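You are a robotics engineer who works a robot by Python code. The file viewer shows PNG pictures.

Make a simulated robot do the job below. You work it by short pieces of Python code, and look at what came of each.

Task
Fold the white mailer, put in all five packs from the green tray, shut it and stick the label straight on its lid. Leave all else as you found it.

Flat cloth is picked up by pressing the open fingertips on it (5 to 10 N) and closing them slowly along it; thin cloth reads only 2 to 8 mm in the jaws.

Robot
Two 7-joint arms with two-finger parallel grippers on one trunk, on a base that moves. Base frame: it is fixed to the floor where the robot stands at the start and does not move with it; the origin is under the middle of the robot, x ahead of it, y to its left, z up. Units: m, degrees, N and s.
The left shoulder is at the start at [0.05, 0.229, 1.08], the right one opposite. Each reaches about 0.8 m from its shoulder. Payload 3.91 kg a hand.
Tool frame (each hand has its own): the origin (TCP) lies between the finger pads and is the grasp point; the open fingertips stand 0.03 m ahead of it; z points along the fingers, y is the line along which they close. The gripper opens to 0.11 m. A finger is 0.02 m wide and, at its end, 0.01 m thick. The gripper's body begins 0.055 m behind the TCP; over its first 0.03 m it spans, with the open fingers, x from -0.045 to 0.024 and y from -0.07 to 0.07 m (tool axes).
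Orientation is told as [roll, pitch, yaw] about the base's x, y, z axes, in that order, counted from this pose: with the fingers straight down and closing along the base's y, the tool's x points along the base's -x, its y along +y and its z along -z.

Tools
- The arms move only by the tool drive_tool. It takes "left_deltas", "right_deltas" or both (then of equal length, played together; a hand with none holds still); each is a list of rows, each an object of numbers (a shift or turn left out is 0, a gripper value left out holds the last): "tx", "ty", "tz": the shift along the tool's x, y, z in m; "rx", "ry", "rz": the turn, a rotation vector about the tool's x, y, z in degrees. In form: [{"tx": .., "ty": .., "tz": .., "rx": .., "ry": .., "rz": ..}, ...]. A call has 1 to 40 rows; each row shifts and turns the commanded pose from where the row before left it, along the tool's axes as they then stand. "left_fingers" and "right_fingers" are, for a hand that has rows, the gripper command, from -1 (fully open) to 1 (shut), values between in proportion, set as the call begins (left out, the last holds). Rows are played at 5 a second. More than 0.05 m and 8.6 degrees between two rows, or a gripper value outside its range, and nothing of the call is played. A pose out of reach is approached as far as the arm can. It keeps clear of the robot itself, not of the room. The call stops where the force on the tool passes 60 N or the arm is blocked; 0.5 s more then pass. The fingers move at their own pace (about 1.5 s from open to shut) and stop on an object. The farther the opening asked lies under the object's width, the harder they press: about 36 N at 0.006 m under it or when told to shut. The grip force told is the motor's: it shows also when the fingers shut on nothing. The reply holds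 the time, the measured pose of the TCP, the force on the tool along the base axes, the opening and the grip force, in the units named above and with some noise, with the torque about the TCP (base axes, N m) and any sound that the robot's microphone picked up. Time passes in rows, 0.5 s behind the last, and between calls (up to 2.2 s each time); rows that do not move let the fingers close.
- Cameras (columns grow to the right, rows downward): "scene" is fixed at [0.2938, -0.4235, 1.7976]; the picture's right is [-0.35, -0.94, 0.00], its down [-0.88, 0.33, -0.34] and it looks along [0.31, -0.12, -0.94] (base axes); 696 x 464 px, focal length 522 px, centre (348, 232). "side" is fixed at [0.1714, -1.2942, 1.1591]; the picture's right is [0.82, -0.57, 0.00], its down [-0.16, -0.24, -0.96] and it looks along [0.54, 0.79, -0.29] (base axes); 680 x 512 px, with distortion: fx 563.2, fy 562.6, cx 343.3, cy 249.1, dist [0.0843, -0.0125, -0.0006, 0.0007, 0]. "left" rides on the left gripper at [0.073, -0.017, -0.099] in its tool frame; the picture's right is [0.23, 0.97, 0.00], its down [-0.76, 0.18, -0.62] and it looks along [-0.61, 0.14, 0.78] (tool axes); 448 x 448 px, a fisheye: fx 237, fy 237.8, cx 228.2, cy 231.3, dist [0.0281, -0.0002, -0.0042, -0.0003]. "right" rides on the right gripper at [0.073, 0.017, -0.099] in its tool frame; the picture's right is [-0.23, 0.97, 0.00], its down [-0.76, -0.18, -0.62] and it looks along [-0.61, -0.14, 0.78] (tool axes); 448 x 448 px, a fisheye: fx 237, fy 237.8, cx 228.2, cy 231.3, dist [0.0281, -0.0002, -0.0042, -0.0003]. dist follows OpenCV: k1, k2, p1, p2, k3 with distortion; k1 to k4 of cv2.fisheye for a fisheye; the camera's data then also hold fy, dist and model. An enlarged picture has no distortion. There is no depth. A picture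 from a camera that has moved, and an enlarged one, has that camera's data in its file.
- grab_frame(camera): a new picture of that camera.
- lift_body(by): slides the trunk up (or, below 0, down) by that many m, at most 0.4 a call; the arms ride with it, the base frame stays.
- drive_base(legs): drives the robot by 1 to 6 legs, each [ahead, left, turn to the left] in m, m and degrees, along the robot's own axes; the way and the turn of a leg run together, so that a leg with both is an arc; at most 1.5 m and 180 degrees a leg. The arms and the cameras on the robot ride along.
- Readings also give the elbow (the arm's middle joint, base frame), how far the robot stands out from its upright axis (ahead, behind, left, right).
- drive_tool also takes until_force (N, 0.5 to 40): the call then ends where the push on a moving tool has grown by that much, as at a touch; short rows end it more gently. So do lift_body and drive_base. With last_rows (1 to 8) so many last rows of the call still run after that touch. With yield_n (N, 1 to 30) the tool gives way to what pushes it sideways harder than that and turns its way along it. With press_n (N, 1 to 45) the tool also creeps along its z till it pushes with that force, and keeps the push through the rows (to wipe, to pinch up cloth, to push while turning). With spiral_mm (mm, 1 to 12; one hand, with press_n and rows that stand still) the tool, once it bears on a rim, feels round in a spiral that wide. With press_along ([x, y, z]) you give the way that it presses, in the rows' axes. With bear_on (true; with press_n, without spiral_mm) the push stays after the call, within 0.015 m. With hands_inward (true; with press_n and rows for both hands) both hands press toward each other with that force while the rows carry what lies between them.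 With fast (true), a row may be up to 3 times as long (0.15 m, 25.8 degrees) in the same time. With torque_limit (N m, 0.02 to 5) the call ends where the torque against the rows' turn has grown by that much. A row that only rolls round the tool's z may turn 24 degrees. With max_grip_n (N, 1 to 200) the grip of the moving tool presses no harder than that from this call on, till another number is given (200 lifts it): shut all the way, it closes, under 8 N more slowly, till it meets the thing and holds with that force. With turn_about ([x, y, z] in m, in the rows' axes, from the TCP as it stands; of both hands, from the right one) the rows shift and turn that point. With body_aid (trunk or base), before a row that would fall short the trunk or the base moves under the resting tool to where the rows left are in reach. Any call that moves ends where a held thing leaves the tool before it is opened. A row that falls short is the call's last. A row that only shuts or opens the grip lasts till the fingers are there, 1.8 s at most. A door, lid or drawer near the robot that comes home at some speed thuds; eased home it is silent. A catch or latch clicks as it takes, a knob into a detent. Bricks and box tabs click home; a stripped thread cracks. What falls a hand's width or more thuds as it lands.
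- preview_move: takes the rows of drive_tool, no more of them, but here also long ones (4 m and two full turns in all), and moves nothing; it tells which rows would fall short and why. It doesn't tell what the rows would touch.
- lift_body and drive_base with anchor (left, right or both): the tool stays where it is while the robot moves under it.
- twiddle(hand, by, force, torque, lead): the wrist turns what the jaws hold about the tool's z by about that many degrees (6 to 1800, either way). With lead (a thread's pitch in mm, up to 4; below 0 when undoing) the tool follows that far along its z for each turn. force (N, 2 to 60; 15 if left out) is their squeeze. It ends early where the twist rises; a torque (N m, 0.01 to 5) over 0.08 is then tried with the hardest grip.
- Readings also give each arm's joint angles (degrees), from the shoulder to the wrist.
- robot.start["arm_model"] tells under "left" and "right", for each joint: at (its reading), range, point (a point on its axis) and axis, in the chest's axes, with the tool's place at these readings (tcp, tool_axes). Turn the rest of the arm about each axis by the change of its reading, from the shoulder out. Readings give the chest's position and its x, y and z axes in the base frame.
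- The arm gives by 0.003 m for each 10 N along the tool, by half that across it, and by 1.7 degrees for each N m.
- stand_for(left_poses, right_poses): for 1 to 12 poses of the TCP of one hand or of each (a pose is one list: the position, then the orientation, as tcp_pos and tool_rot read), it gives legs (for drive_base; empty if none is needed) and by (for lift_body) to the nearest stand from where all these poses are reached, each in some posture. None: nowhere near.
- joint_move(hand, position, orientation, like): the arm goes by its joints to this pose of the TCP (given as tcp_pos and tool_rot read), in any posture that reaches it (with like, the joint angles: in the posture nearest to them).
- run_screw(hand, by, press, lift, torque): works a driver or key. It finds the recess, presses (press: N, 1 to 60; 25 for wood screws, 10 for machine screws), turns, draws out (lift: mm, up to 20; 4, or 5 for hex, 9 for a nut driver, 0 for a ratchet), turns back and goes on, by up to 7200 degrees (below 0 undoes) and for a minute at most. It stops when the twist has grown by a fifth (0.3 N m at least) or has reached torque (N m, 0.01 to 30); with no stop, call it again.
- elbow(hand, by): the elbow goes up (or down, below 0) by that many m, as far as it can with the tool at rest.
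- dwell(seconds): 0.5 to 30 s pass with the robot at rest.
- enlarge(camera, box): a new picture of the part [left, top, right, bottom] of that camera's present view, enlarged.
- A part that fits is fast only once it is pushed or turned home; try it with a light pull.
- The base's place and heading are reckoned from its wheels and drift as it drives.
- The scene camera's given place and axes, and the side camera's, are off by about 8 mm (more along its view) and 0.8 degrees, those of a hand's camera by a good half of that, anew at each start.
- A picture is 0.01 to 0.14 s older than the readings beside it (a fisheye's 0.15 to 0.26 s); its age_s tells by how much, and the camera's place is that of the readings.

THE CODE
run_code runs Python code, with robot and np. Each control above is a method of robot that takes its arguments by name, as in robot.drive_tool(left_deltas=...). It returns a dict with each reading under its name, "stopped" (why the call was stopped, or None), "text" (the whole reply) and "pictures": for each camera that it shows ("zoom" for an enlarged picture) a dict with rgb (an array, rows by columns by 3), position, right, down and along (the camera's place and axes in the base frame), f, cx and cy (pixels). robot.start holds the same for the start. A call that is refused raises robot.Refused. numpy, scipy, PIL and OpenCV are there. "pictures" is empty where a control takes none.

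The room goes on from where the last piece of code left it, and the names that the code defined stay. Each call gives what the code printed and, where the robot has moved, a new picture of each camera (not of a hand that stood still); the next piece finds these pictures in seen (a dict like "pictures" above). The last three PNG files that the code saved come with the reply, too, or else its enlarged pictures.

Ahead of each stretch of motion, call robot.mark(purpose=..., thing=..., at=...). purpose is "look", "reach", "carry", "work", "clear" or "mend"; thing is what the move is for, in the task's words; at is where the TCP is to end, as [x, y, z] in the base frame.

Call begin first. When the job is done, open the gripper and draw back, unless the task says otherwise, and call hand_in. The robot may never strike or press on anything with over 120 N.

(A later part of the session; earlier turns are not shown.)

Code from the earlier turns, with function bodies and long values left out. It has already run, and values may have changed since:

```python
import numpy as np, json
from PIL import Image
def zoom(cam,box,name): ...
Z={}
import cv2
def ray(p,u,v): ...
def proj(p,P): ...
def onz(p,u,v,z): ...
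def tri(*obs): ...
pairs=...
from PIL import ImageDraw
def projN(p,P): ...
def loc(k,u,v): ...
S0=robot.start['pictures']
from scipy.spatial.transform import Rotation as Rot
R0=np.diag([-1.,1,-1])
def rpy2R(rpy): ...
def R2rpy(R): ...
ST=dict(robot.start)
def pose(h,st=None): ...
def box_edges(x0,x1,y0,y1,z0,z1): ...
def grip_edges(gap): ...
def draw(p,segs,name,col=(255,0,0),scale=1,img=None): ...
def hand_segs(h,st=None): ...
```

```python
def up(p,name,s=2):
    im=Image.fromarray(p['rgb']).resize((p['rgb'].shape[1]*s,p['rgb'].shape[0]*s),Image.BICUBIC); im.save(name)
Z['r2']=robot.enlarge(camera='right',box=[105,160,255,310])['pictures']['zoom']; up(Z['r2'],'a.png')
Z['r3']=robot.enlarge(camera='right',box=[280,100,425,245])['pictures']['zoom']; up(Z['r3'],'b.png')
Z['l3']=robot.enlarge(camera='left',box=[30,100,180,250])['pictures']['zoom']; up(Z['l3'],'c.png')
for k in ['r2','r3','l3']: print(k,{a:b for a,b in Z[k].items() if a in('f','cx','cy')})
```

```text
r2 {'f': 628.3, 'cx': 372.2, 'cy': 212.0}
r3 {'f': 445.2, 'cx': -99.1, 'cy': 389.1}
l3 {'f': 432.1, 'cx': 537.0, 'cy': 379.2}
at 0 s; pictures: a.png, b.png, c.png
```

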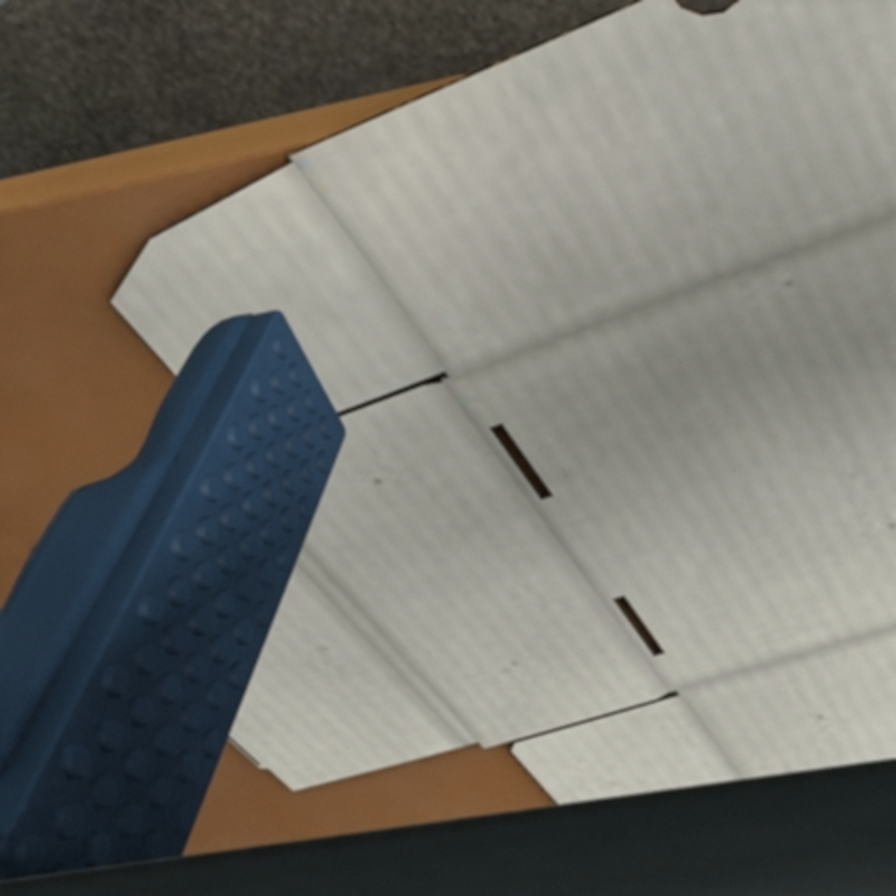

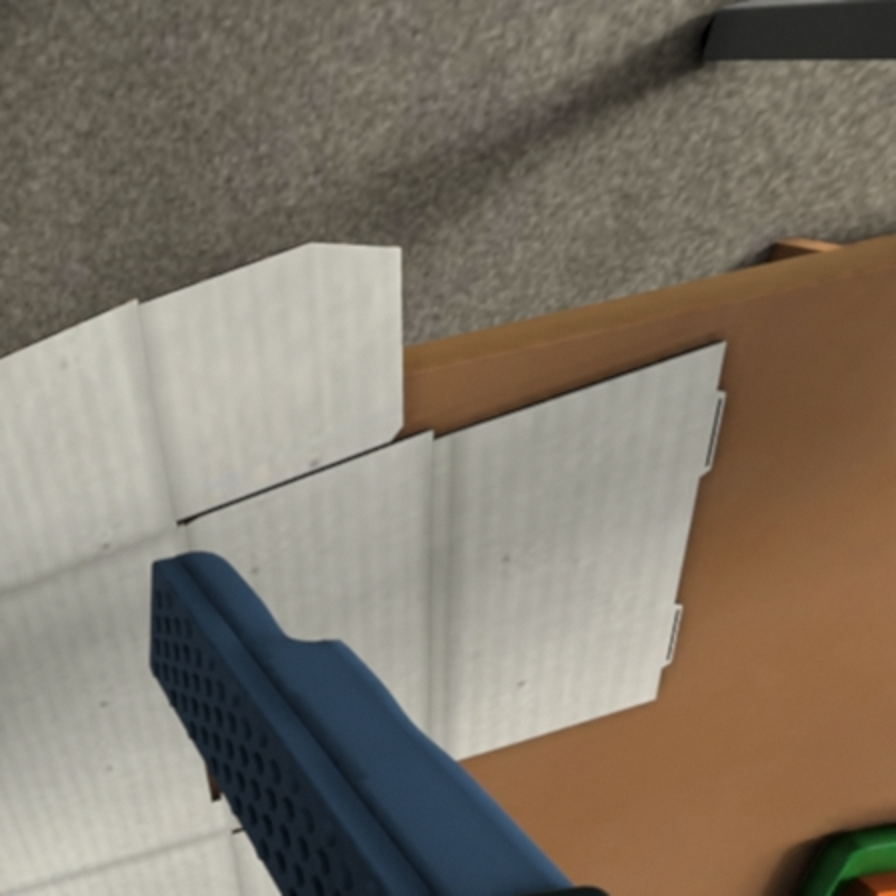

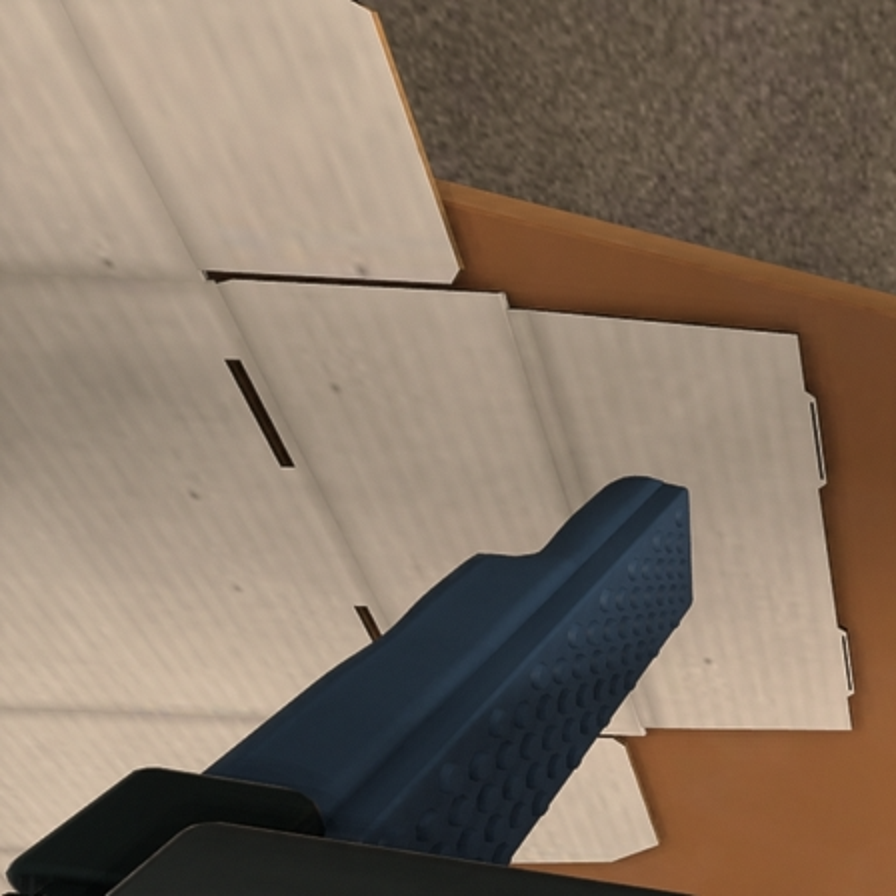

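```python
Z['l4']=robot.enlarge(camera='left',box=[270,170,370,270])['pictures']['zoom']; up(Z['l4'],'a.png')
Z['s5']=robot.enlarge(camera='scene',box=[40,380,160,460])['pictures']['zoom']
draw(Z['s5'],hand_segs('left'),'b.png',scale=2)
draw(Z['s4'],hand_segs('right'),'c.png',scale=2)
for k in ['l4','s5']: print(k,{a:b for a,b in Z[k].items() if a in('f','cx','cy')})
```

```text
l4 {'f': 875.9, 'cx': -156.1, 'cy': 272.8}
s5 {'f': 3026.2, 'cx': 1786.4, 'cy': -858.4}
at 0 s; pictures: a.png, b.png, c.png
```

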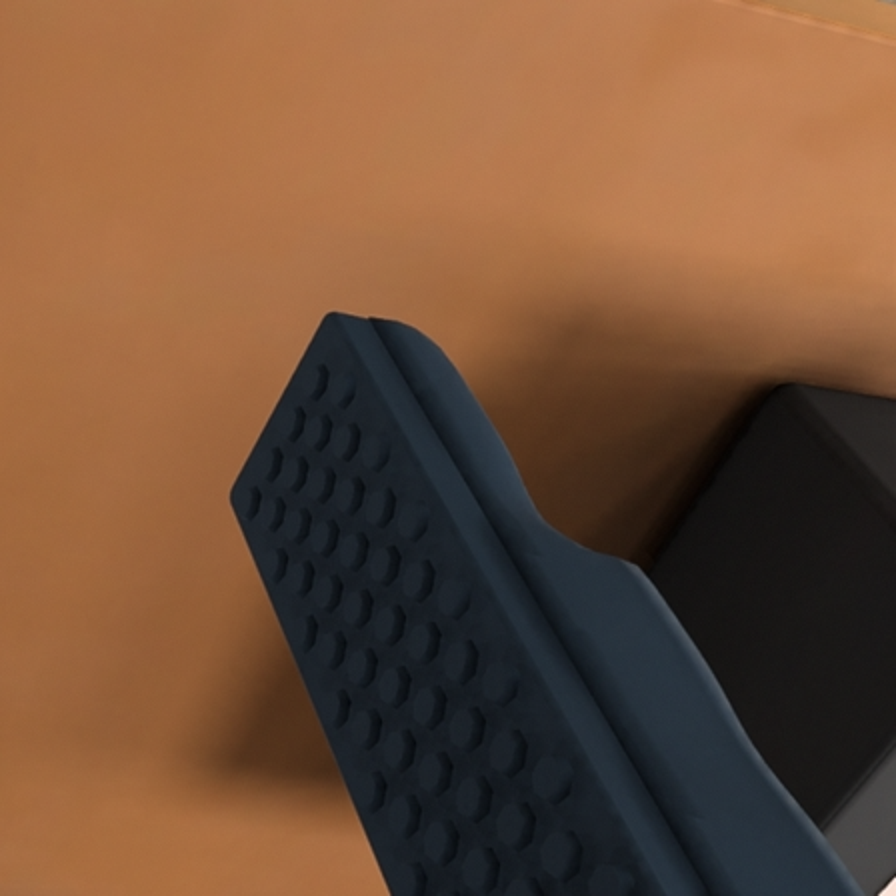

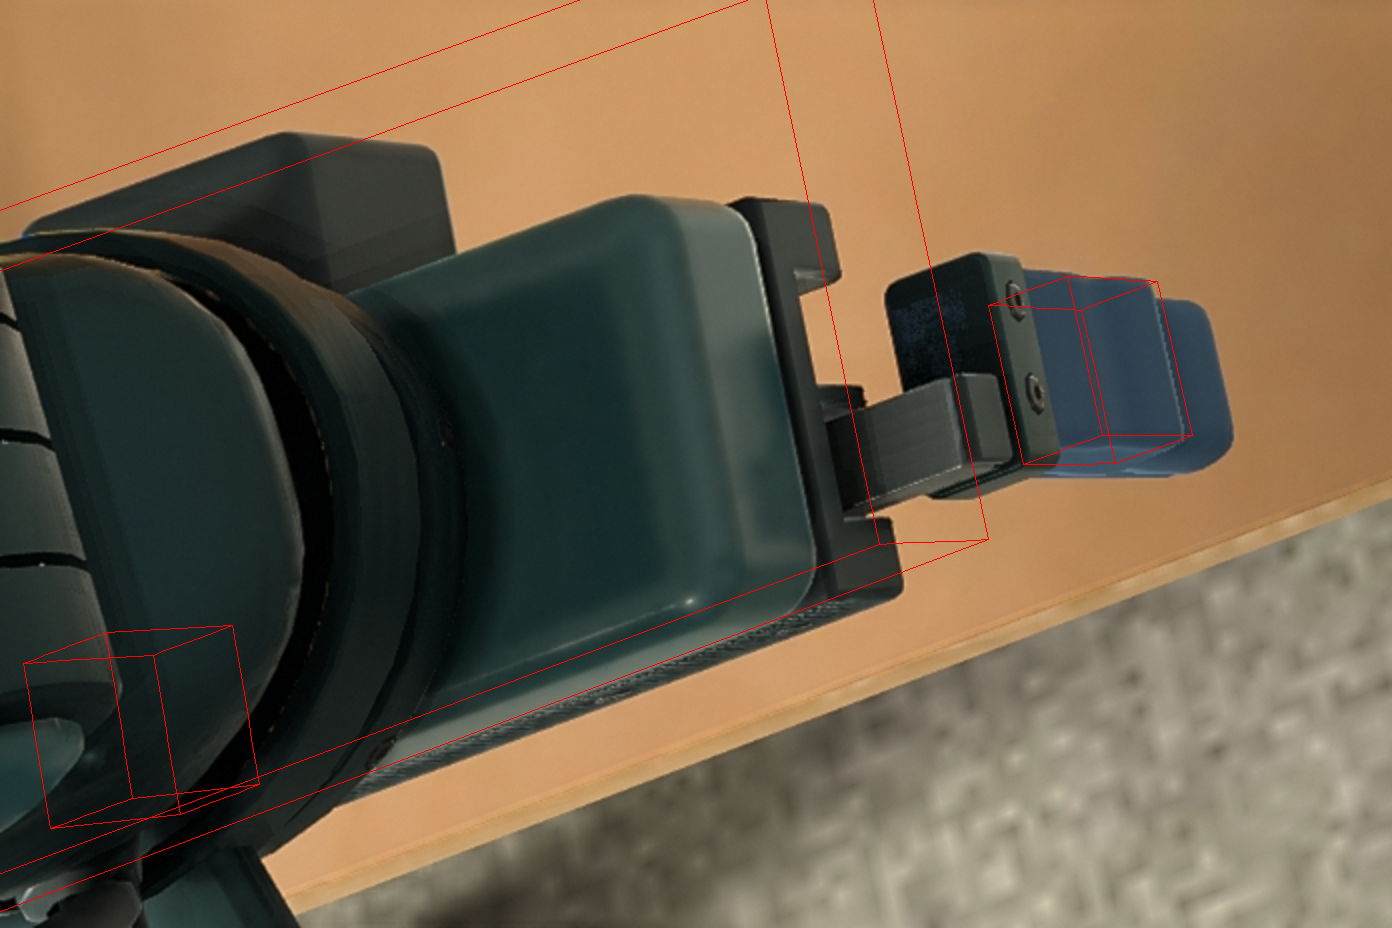

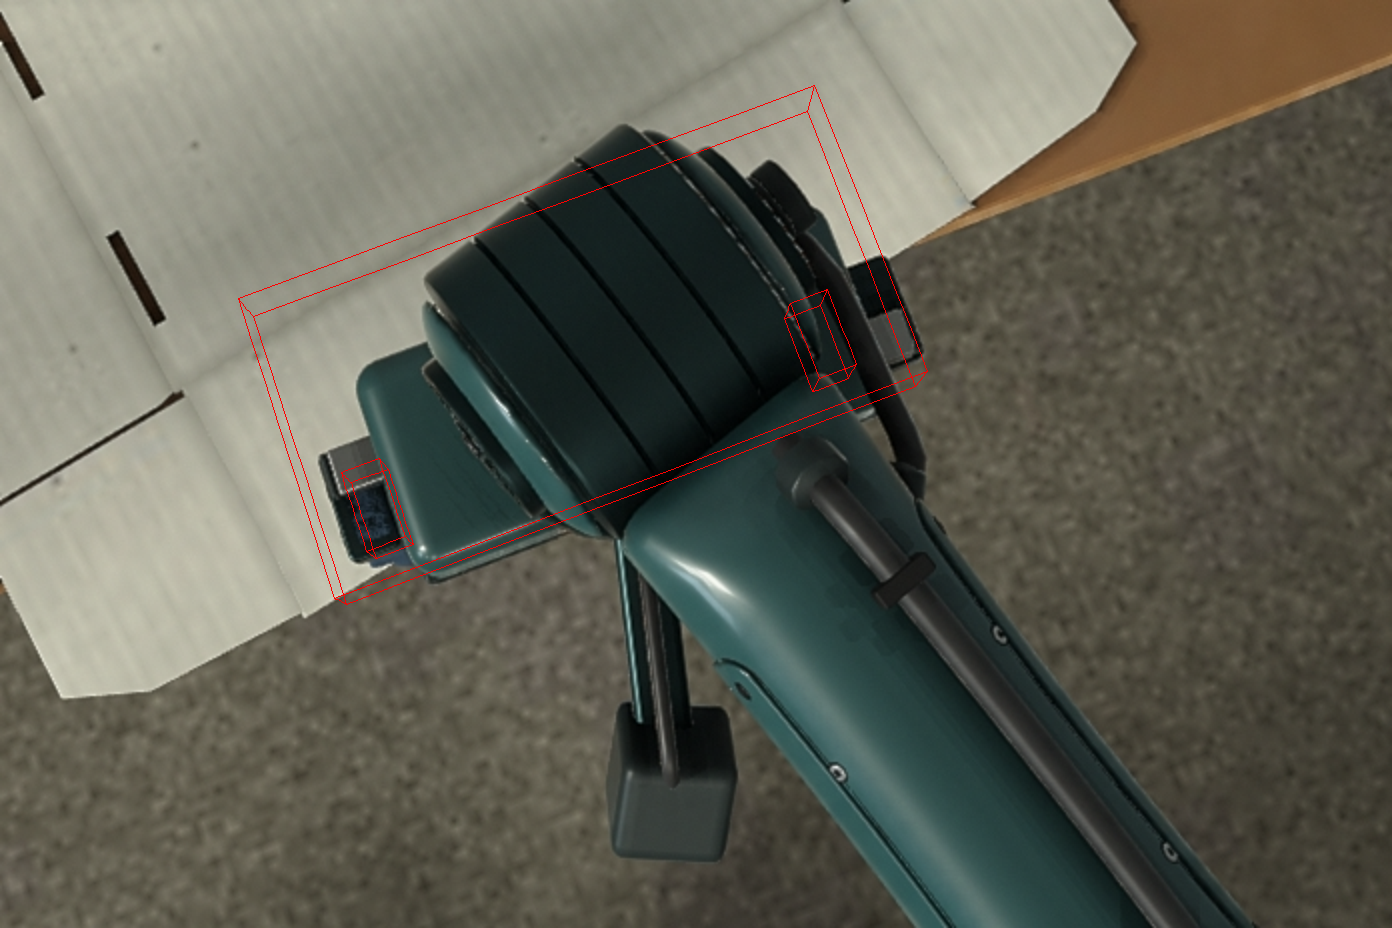

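```python
from scipy.optimize import least_squares
def h2(u,v): return ((u+.5)/2-.5,(v+.5)/2-.5)
CAMOF={'s':'scene','d':'side','g':'side','r':'right','l':'left'}
def corr(p,cam,prm):
    # prm: rotvec(3, in camera axes), shift(3, in camera axes)
    M=np.array([p['right'],p['down'],p['along']]).T
    U,_,Vt=np.linalg.svd(M); M=U@Vt
    M2=M@Rot.from_rotvec(prm[:3]).as_matrix()
    q=dict(p); q['right'],q['down'],q['along']=M2.T; q['position']=np.array(p['position'])+M@prm[3:]
    return q
OB=[] # (zoomkey,u,v,name)
for k,(a,b) in pairs.items():
    OB+= [(a[0],a[1],a[2],k),(b[0],b[1],b[2],k)]
OB+=[('s1',363,437,'earFL1'),('s1',408,434,'earFL2'),('s1',477,400,'fwL'),('s1',307,360,'spFL'),('s1',204,152,'spBL'),('s1',178,71,'earBL1'),('s1',203,38,'earBL2'),
('s2',467,365,'earFR2'),('s2',415,404,'fwR'),('s2',343,102,'spBR'),('s2',450,263,'spFR'),('s2',294,50,'earBR1'),('s2',261,52,'earBR2'),
('s3',111,299,'flL1'),('s3',141,360,'flL2'),
('d1',40,211,'earFL1'),('d1',38,228,'earFL2'),('d1',75,260,'fwL'),('d1',360,429,'fwR'),('d1',451,468,'earFR2'),('d1',513,477,'earFR'),('d1',152,177,'spFL'),('d1',419,112,'spBL'),('d1',519,93,'earBL1'),('d1',562,96,'earBL2'),
('d2',200,419,'spFR'),('d2',482,305,'spBR'),('d2',556,260,'earBR1'),('d2',533,239,'earBR2'),('d2',249,47,'flL1'),('d2',183,63,'flL2')]
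for k,u,v,n in [('r2',110,301,'earFR'),('r2',150,239,'earFR2'),('r2',289,157,'fwR'),('r2',447,375,'baseFR'),('r2',678,693,'baseBR'),('r2',294,791,'R_back_tip'),('r2',482,748,'spBR'),
 ('r3',401,247,'earFL1'),('r3',311,242,'earFL2'),('r3',136,300,'fwL'),('r3',177,523,'baseFL'),('r3',433,431,'spFL'),('r3',726,342,'L_front_tip'),('r3',657,699,'L_back_tip'),('r3',232,832,'baseBL'),
 ('l3',205,276,'baseFL'),('l3',503,294,'spFL'),('l3',798,335,'L_front_tip'),('l3',850,730,'L_back_tip'),('l3',645,736,'spBL'),('l3',658,845,'earBL1'),('l3',613,862,'earBL2'),('l3',371,13,'earFL1')]:
    OB.append((k,*h2(u,v),n))
# hand points: (zoomkey,u,v,hand,fn(geo),sigma_mm)
HB=[]
def fp(sx,sy): return lambda g:np.array([sx*g[0],sy*0.055,0.03])
def rl(sx,sy,up): return lambda g:np.array([sx*g[1],sy*g[2],g[4] if up else g[3]])
for k,u,v,h,f,s in [('r2',279,311,'right',fp(1,-1),.4),('r2',346,432,'right',fp(-1,-1),.4),('r3',153,563,'right',fp(1,1),.4),('r3',150,665,'right',fp(-1,1),.4),
 ('l3',689,488,'left',fp(1,-1),.4),('l3',693,600,'left',fp(-1,-1),.4),('l4',329,311,'left',fp(1,1),.4),('l4',229,497,'left',fp(-1,1),.4),
 ('g2',529,803,'right',fp(1,1),1),('g2',645,793,'right',fp(-1,1),1),('g2',371,629,'left',fp(1,1),1),('g2',455,624,'left',fp(-1,1),1),
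 ('g2',550,402,'right',rl(1,-1,0),1),('g2',839,384,'right',rl(-1,-1,0),1),('g2',538,278,'right',rl(1,-1,1),1),('g2',830,262,'right',rl(-1,-1,1),1),
 ('g2',369,328,'left',rl(1,-1,0),1),('g2',361,239,'left',rl(1,-1,1),1),
 ('s5',828,203,'left',rl(-1,-1,0),1),('s5',903,597,'left',rl(1,-1,0),1),('s5',752,198,'left',rl(-1,-1,1),1),('s5',828,603,'left',rl(1,-1,1),1),('s4',432,583,'right',rl(1,1,0),1.2)]:
    HB.append((k,*h2(u,v),h,f,s))
names=sorted({o[3] for o in OB})
cams=['scene','side','left','right']
def unpack(x):
    return {c:x[6*i:6*i+6] for i,c in enumerate(cams)},x[24],x[25:30],x[30:36].reshape(2,3),x[36:].reshape(-1,2)
def resid(x,verbose=False):
    C,zt,g,dh,PP=unpack(x); r=[]
    Q={k:corr(Z[k],None,C[CAMOF[k[0]]]) for k in {o[0] for o in OB+HB}}
    for k,u,v,n in OB:
        P=np.r_[PP[names.index(n)],zt]; q=Q[k]
        e=(proj(q,P)-[u,v])/q['f']*((P-q['position'])@q['along'])*1000
        r+=list(e/0.8)
        if verbose and np.abs(e).max()>1.2: print(k,n,e)
    for k,u,v,h,f,s in HB:
        P0,R=pose(h,robot.start); q=Q[k]
        P=P0+R@f(g)+(dh[int(h=='right')] if k[0] in 'sgd' else 0)
        e=(proj(q,P)-[u,v])/q['f']*((P-q['position'])@q['along'])*1000
        r+=list(e/s)
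        if verbose: print(k,h,e)
    for c in cams:
        s=1 if c in('scene','side') else .55
        r+=list(C[c][:3]/np.radians(.7*s))+list(C[c][3:]/(np.array([.007,.007,.012])*s))
    r+=list((g-[.0105,.024,.053,-.058,-.08])/[.001,.002,.003,.003,.004])+list(dh.ravel()/.0008)
    return np.array(r)
x0=np.r_[np.zeros(24),.812,.0105,.024,.053,-.058,-.08,np.zeros(6),np.concatenate([onz(Z[[o for o in OB if o[3]==n][0][0]],*[o for o in OB if o[3]==n][0][1:3],.812)[:2] for n in names])]
sol=least_squares(resid,x0,x_scale=1e-3,loss='soft_l1')
resid(sol.x,True)
CAL,zt,g,dh,PP=unpack(sol.x)
for c in cams: print(c,np.degrees(CAL[c][:3]),CAL[c][3:]*1000)
print(zt,g,dh)
sd=np.sqrt(np.diag(np.linalg.inv(sol.jac.T@sol.jac)));print('sd zt',sd[24],sd[36:40])
BP={n:np.r_[PP[i],zt] for i,n in enumerate(names)}
c=(BP['baseFL']+BP['baseBL']+BP['baseFR']+BP['baseBR'])/4
ey=BP['L_front_tip']+BP['L_back_tip']-BP['R_front_tip']-BP['R_back_tip'];ey/=np.linalg.norm(ey);ex=np.cross(ey,[0,0,1])
print(c,np.degrees(np.arctan2(ex[1],ex[0])))
for n in names: print(n,np.round([(BP[n]-c)@ex*1000,(BP[n]-c)@ey*1000],1))
```

```text
r2 right [ 0.1621 -0.1036]
r2 right [ 0.1139 -0.1191]
r3 right [-0.2425 -0.188 ]
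r3 right [-0.141   0.3756]
l3 left [-0.0621  0.0056]
l3 left [-0.0172  0.4267]
l4 left [ 0.0279 -0.0405]
l4 left [ 0.0859 -0.1887]
g2 right [1.3976 0.1498]
g2 right [-0.4515 -0.0009]
g2 left [ 1.0121 -0.1542]
g2 left [-0.3176 -0.5466]
g2 right [ 0.3346 -0.121 ]
g2 right [0.1356 0.1083]
g2 right [-0.0725 -0.3761]
g2 right [-0.3361  0.1539]
g2 left [-0.4758 -0.1544]
g2 left [-1.2338  0.1154]
s5 left [-0.3677  0.3637]
s5 left [ 0.0927 -0.2426]
s5 left [-0.1794  0.1168]
s5 left [ 0.2159 -0.5267]
s4 right [-0.0743  0.8704]
scene [ 0.2805 -0.3143 -0.0274] [-1.7301  1.093   1.1727]
side [-0.4535 -0.157  -0.1868] [-1.6391 -1.4944  0.2555]
left [ 0.1559  0.2415 -0.1947] [2.4158 2.251  7.5773]
right [-0.3337  0.2728 -0.2764] [-0.5705 -6.2008  2.2943]
0.80335048590541 [ 0.0095  0.0227  0.0547 -0.0549 -0.0745] [[ 0.0003 -0.0003 -0.0007]
 [-0.     -0.0001  0.    ]]
sd zt 0.0011065306389277535 [0.0013 0.0012 0.0008 0.001 ]
[ 0.553  -0.429   0.8034] 10.734290237483146
L_back_tip [ 75.4 297.4]
L_front_tip [-75.2 296.9]
R_back_tip [  75.2 -297.6]
R_front_tip [ -75.1 -297.5]
baseBL [ 83.1 125.1]
baseBR [  82.7 -125.1]
baseFL [-83.2 125.4]
baseFR [ -82.6 -125.4]
earBL1 [145.7 200.8]
earBL2 [158.8 175.8]
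earBR1 [ 145.1 -201.4]
earBR2 [ 157.8 -175.9]
earFL1 [-145.7  201.1]
earFL2 [-158.5  175.7]
earFR [-145.9 -200.8]
earFR2 [-158.1 -176.5]
flL1 [290.  189.7]
flL2 [234.2 190.2]
fwL [-163.4  125. ]
fwR [-163.5 -124.5]
lidFL [322.8 116.7]
spBL [ 82.3 210.6]
spBR [  82.  -211.6]
spFL [-82.2 210.8]
spFR [ -82.4 -210.9]
at 0 s; pictures: none, as the robot has not moved
```

```python
def C_(p,cam): return corr(p,None,CAL[cam])
def zc(cam,box,name=None,s=1):
    p=C_(robot.enlarge(camera=cam,box=[int(b) for b in box])['pictures']['zoom'],cam)
    if name: up(p,name,s)
    return p
def rect(p,o,ax,ay,w,h,res):
    # picture whose right is ax and down is ay, from corner o
    U,V=np.meshgrid(np.arange(int(w/res))*res,np.arange(int(h/res))*res)
    P=o+U[...,None]*ax+V[...,None]*ay
    u,v=projN(p,P)
    return cv2.remap(p['rgb'],u.astype('f4'),v.astype('f4'),cv2.INTER_CUBIC)
c0=c.copy();ex0=ex.copy();ey0=ey.copy()
sc=C_(S0['scene'],'scene')
for uv in [(619,247),(187,411),(528,90),(323,42),(80,452),(352,168),(318,97),(526,103),(82,297),(42,157)]:
    print(uv,onz(sc,*uv,0.80))
def bz(u,v,w=0): return c0+ex0*u+ey0*v+[0,0,w]
def zoomat(cam,P,half,name=None,s=1,pic=None):
    q=C_((pic or (seen if 'seen' in globals() and cam in seen else S0))[cam],cam); u,v=proj(q,P)
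    H,W=q['rgb'].shape[:2]; hv=half*H/W
    u=np.clip(u,half,W-half);v=np.clip(v,hv,H-hv)
    return zc(cam,[u-half,v-hv,u+half,v+hv],name,s)
def grid(img,o_mm,res,step=10):
    im=Image.fromarray(img);d=ImageDraw.Draw(im);H,W=img.shape[:2]
    for i in range(0,int(W*res*1000)+1,step):
        x=i/1000/res; d.line([(x,0),(x,10)],fill=(255,0,0)); d.text((x+2,10),str(o_mm[1]-i),fill=(255,0,0))
    for i in range(0,int(H*res*1000)+1,step):
        y=i/1000/res; d.line([(0,y),(10,y)],fill=(255,0,0)); d.text((12,y-5),str(o_mm[0]-i),fill=(255,0,0))
    return im
p=zoomat('scene',bz(.0,.21),85,pic=S0)
grid(rect(p,bz(.1,.31),-ey0,-ex0,.21,.2,.0002),(100,310),.0002).save('a.png')
p=zoomat('scene',bz(.26,.12),90,pic=S0)
grid(rect(p,bz(.41,.21),-ey0,-ex0,.16,.27,.00025),(410,210),.00025).save('b.png')
p=zoomat('side',bz(0.0,-.27),58,'c.png',2,pic=S0)
```

```text
(619, 247) [ 0.4149 -1.0395  0.8   ]
(187, 411) [ 0.4113 -0.1493  0.8   ]
(528, 90) [ 0.8113 -1.0377  0.8   ]
(323, 42) [ 1.0969 -0.6496  0.8   ]
(80, 452) [0.4099 0.0451 0.8   ]
(352, 168) [ 0.766  -0.5992  0.8   ]
(318, 97) [ 0.9584 -0.5893  0.8   ]
(526, 103) [ 0.7822 -1.018   0.8   ]
(82, 297) [ 0.6868 -0.009   0.8   ]
(42, 157) [1.0222 0.016  0.8   ]
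at 0 s; pictures: a.png, b.png, c.png
```

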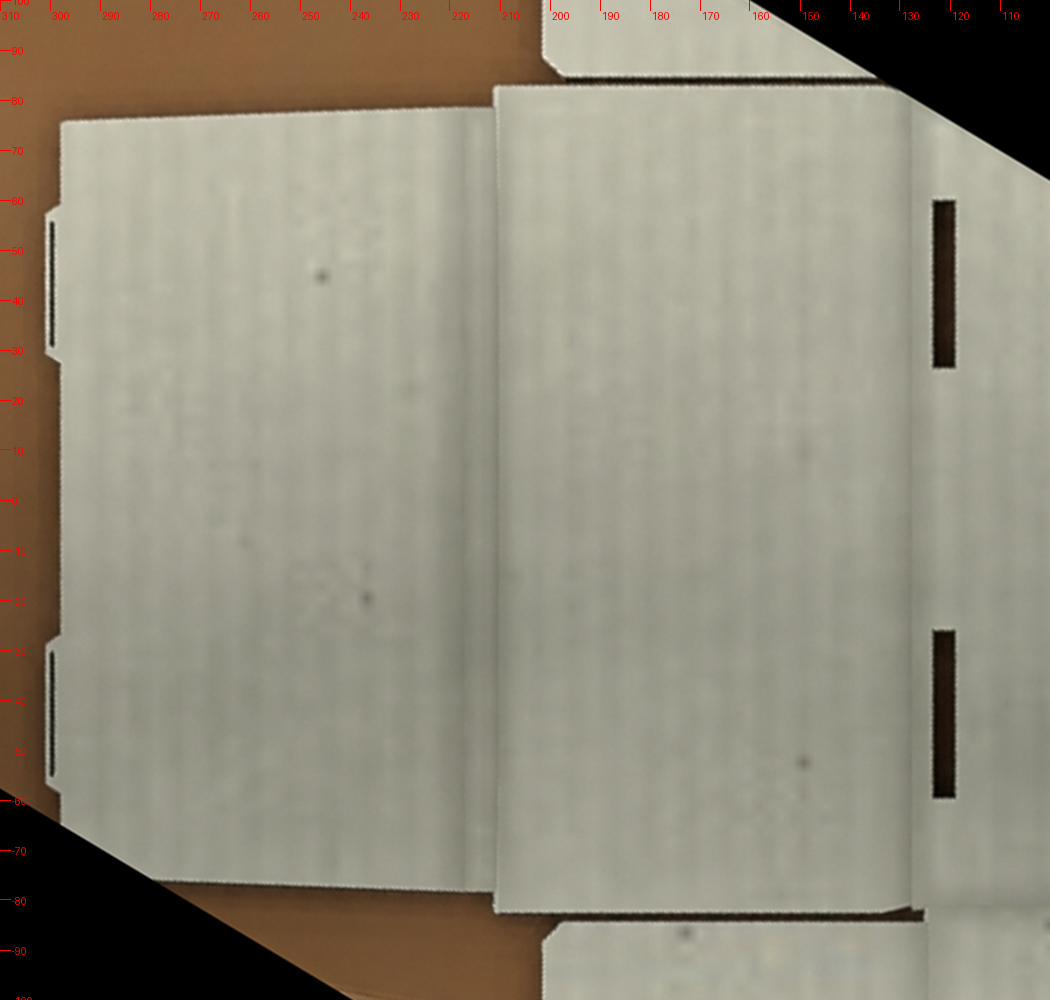

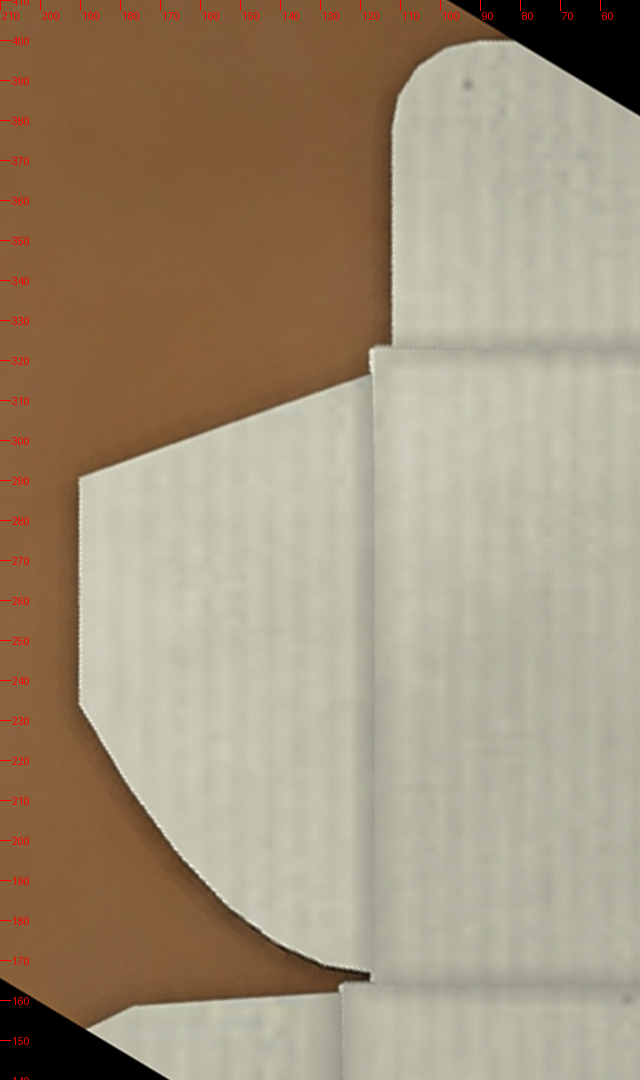

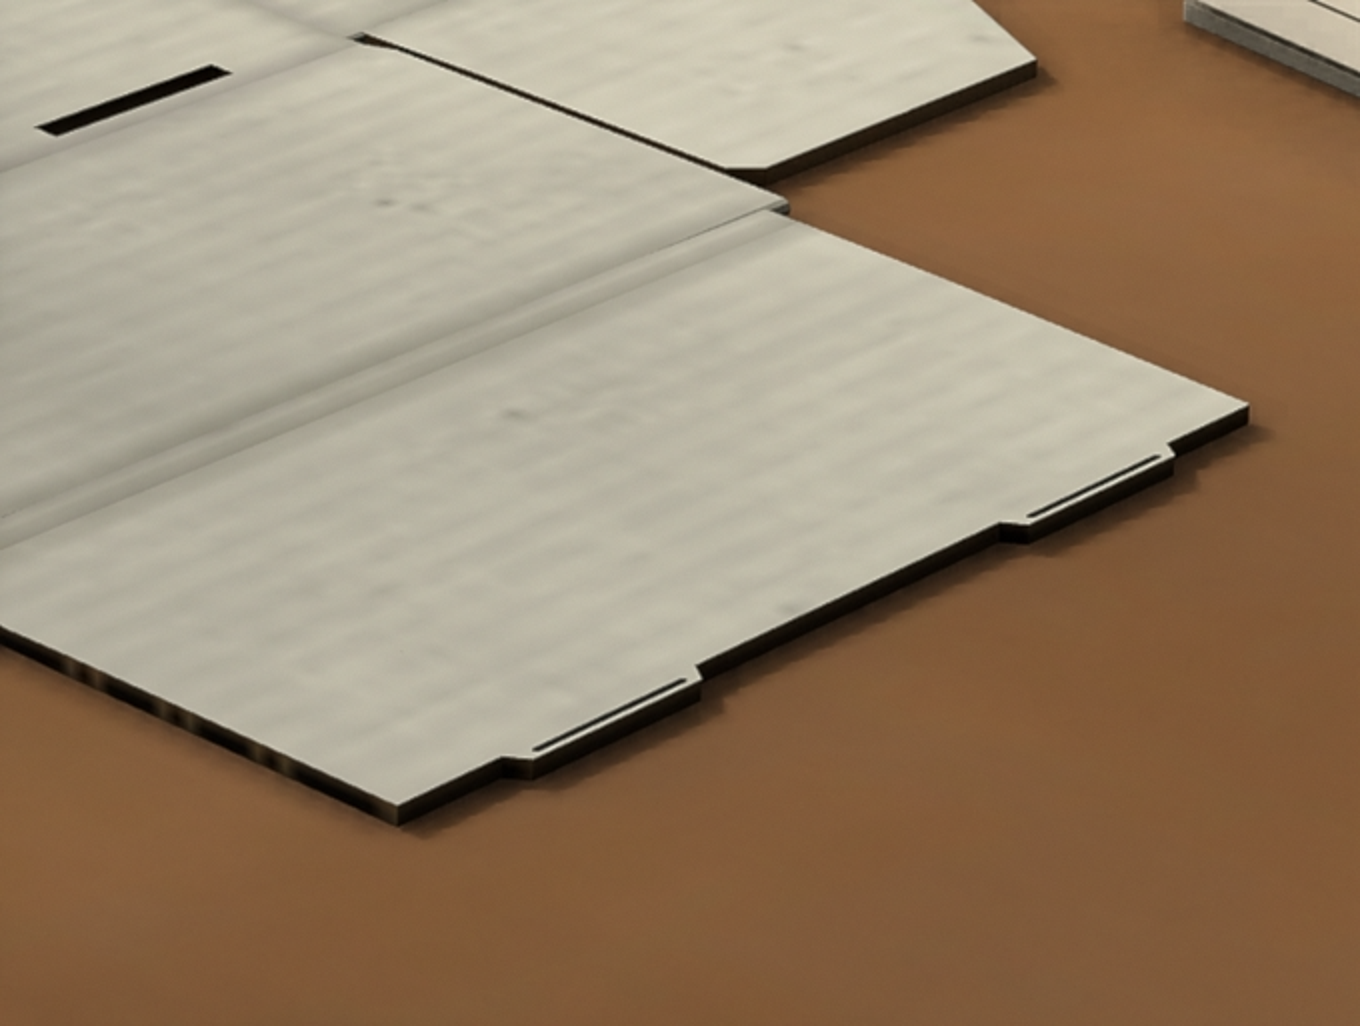

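```python
AM=robot.start['arm_model']
def rv(a,deg): 
    a=np.array(a,float); return Rot.from_rotvec(a/np.linalg.norm(a)*np.radians(deg)).as_matrix()
def fk(h,q):
    m=AM[h];R=np.eye(3);t=np.zeros(3);pts_=[];ax=[]
    for i in range(7):
        p=np.array(m['point'][i]);a=np.array(m['axis'][i])
        pts_.append(R@p+t);ax.append(R@a)
        Ri=rv(a,q[i]-m['at'][i]); t=R@(p-Ri@p)+t; R=R@Ri
    return R@np.array(m['tcp'])+t, R@np.array(m['tool_axes']).T, np.array(pts_), np.array(ax)
def ik(h,P,Rt,chest,q0,it=60):
    q=np.array(q0,float);rg=np.array(AM[h]['range']);mid=rg.mean(1);hw=(rg[:,1]-rg[:,0])/2
    for k in range(it):
        p,R,pp,ax=fk(h,q)
        e=np.r_[P-chest-p,0.2*Rot.from_matrix(Rt@R.T).as_rotvec()]
        J=np.vstack([np.cross(ax,p-pp).T,0.2*ax.T])
        Ji=J.T@np.linalg.inv(J@J.T+1e-5*np.eye(6))
        z=(q-mid)/hw
        dq=Ji@e+(np.eye(7)-Ji@J)@(-0.15*z**7)*(k<it-10)
        dq=np.degrees(dq); dq*=min(1,12/np.abs(dq).max())
        q=np.clip(q+dq,rg[:,0],rg[:,1])
    p,R,pp,ax=fk(h,q)
    err=np.linalg.norm(np.r_[P-chest-p,0.2*Rot.from_matrix(Rt@R.T).as_rotvec()])
    return q,err,pp+chest
def frame(z,xh=None,yh=None):
    z=np.array(z,float);z/=np.linalg.norm(z)
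    if xh is not None:
        x=np.array(xh,float);x-=z*(x@z);x/=np.linalg.norm(x);y=np.cross(z,x)
    else:
        y=np.array(yh,float);y-=z*(y@z);y/=np.linalg.norm(y);x=np.cross(y,z)
    return np.array([x,y,z]).T
# mailer model, mm, flat coordinates (u,v); hinge = point, axis (positive = fold up)
def mir(poly): return [(u,-v) for u,v in poly][::-1]
earB=[(84.5,124.5),(162,124.5),(158.5,176),(145.7,201),(88,201),(84.5,197)]
earF=[(-u,v) for u,v in earB][::-1]
flap=[(167,117),(316,117),(290,190),(234,190),(214,178),(197,166),(184,154),(174,141),(169,128)]
so=[(-82.5,128),(82.5,128),(82.5,210.5),(-82.5,210.5)]
sp=[(-78.5,210.5),(78.5,210.5),(78.5,217.5),(-78.5,217.5)]
si=[(-78.5,217.5),(78.5,217.5),(75.5,297.5),(-75.5,297.5)]
PAN={'base':(None,None,None,[(-82.5,-128),(82.5,-128),(82.5,128),(-82.5,128)]),
'F':('base',(-82.5,0),(0,1),[(-163.5,-125),(-82.5,-125),(-82.5,125),(-163.5,125)]),
'B':('base',(82.5,0),(0,-1),[(82.5,-125),(164,-125),(164,125),(82.5,125)]),
'eFL':('F',(0,124.5),(1,0),earF),'eFR':('F',(0,-124.5),(-1,0),mir(earF)),
'eBL':('B',(0,124.5),(1,0),earB),'eBR':('B',(0,-124.5),(-1,0),mir(earB)),
'lid':('B',(164,0),(0,-1),[(164,-117),(323,-117),(323,117),(164,117)]),
'fL':('lid',(0,117),(1,0),flap),'fR':('lid',(0,-117),(-1,0),mir(flap)),
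'T':('lid',(323,0),(0,-1),[(323,-112),(380,-112),(393,-106),(400,-90),(400,90),(393,106),(380,112),(323,112)]),
'oL':('base',(0,128),(1,0),so),'sL':('oL',(0,210.5),(1,0),sp),'iL':('sL',(0,217.5),(1,0),si),
'oR':('base',(0,-128),(-1,0),mir(so)),'sR':('oR',(0,-210.5),(-1,0),mir(sp)),'iR':('sR',(0,-217.5),(-1,0),mir(si))}
def panels(s):
    # s: x,y,z,yaw,pitch,roll of base's mid-plane centre and hinge angles by panel name
    T={'base':(rv([0,0,1],s['yaw'])@rv([0,-1,0],s.get('pitch',0))@rv([1,0,0],s.get('roll',0)),np.array([s['x'],s['y'],s['z']]))}
    for n,(par,hp,ha,poly) in PAN.items():
        if par is None: continue
        R,t=T[par];p=np.r_[hp,0]/1000;Ri=rv(np.r_[ha,0],s.get(n,0))
        T[n]=(R@Ri,R@(p-Ri@p)+t)
    return T
def pw(s,n,u,v,w=0,T=None):
    R,t=(T or panels(s))[n]; return R@np.array([u,v,w])/1000+t
def box_segs(s,only=None,w=0):
    T=panels(s);out=[]
    for n,(par,hp,ha,poly) in PAN.items():
        if only and n not in only: continue
        V=[pw(s,n,u,v,w,T) for u,v in poly]
        out+=[(V[i],V[(i+1)%len(V)]) for i in range(len(V))]
    return out
def _samples(poly,step=4):
    poly=np.array(poly,float);pts=[]
    for i in range(len(poly)):
        a,b=poly[i],poly[(i+1)%len(poly)];pts+=list(np.linspace(a,b,max(2,int(np.linalg.norm(b-a)/2))))
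    lo,hi=poly.min(0),poly.max(0)
    for u in np.arange(lo[0],hi[0],step):
        for v in np.arange(lo[1],hi[1],step):
            if cv2.pointPolygonTest(poly.astype('f4'),(float(u),float(v)),False)>0: pts.append((u,v))
    return np.c_[np.array(pts),np.zeros(len(pts))]/1000
SAMP={n:_samples(p[3]) for n,p in PAN.items()}
def hand_boxes(h,gap):
    g=gap/2;s=1 if h=='right' else -1
    B={}
    for nm,sg in(('+',1),('-',-1)):
        B['tip'+nm]=(-.01,.01,*sorted([sg*g,sg*(g+.01)]),0,.03)
        B['fin'+nm]=(-.0115,.0115,*sorted([sg*g,sg*(g+.015)]),-.042,0)
        B['brk'+nm]=(-.014,.014,*sorted([sg*g,sg*(g+.018)]),-.066,-.042)
    B['body']=(-.025,.025,-.056,.056,-.105,-.055)
    B['aux']=(-.045,-.025,-.022,.022,-.097,-.06)
    B['wrist']=(-.042,.042,-.042,.042,-.235,-.105)
    B['cam']=(.055,.108,*sorted([s*-.003,s*.038]),-.133,-.082)
    B['stalk']=(.04,.06,*sorted([s*0,s*.025]),-.135,-.11)
    return B
def box_d(Q,b):
    lo=np.array(b[0::2]);hi=np.array(b[1::2]);d=np.maximum(lo-Q,Q-hi)
    return np.where((d<0).all(1),d.max(1),np.linalg.norm(np.maximum(d,0),axis=1))
def clear(h,P,R,gap,s,lim=0.01):
    T=panels(s);out={}
    HBx=hand_boxes(h,gap)
    for n in PAN:
        Q=((SAMP[n]@T[n][0].T+T[n][1])-P)@R
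        for k,b in HBx.items():
            d=box_d(Q,b).min()-.0015
            if d<lim: out[(k,n)]=round(d*1000,1)
    for k,b in HBx.items():
        V=hand_pts(b)@R.T+P; V=V[V[:,0]>XE]
        if len(V) and V[:,2].min()-ZT<lim: out[(k,'table')]=round((V[:,2].min()-ZT)*1000,1)
    return out
_hp={}
def hand_pts(b):
    if b not in _hp:
        _hp[b]=np.array([p for a,c_ in box_edges(*b) for p in np.linspace(a,c_,max(2,int(np.linalg.norm(c_-a)/.008)+1))])
    return _hp[b]
def hand2hand(Pl,Rl,gl,Pr,Rr,gr):
    Bl=hand_boxes('left',gl);Br=hand_boxes('right',gr);best=(9,None)
    for k,b in Bl.items():
        Q=(hand_pts(b)@Rl.T+Pl-Pr)@Rr
        for k2,b2 in Br.items():
            d=box_d(Q,b2).min()
            if d<best[0]: best=(d,(k,k2))
    for k,b in Br.items():
        Q=(hand_pts(b)@Rr.T+Pr-Pl)@Rl
        for k2,b2 in Bl.items():
            d=box_d(Q,b2).min()
            if d<best[0]: best=(d,(k2,k))
    return round(best[0]*1000),best[1]
ZT=0.8004;XE=0.412
BX=dict(x=c0[0],y=c0[1],z=0.8019,yaw=10.73)
def all_hand_segs(h,P,R,gap): return [(P+R@a,P+R@b) for bx in hand_boxes(h,gap).values() for a,b in box_edges(*bx)]
draw(sc,box_segs(BX,w=1.5),'a.png',scale=2)
draw(C_(Z['g1'],'side'),all_hand_segs('right',*pose('right'),.11),'b.png',scale=2)
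draw(C_(Z['s4'],'scene'),all_hand_segs('right',*pose('right'),.11),'c.png',scale=1)
print(fk('left',ST['left_joint angles'])[:2])
```

```text
(array([ 0.4105, -0.0699, -0.0804]), array([[-1.    , -0.0004,  0.0001],
       [-0.0004,  1.    , -0.0014],
       [-0.0001, -0.0014, -1.    ]]))
at 0 s; pictures: a.png, b.png, c.png
```

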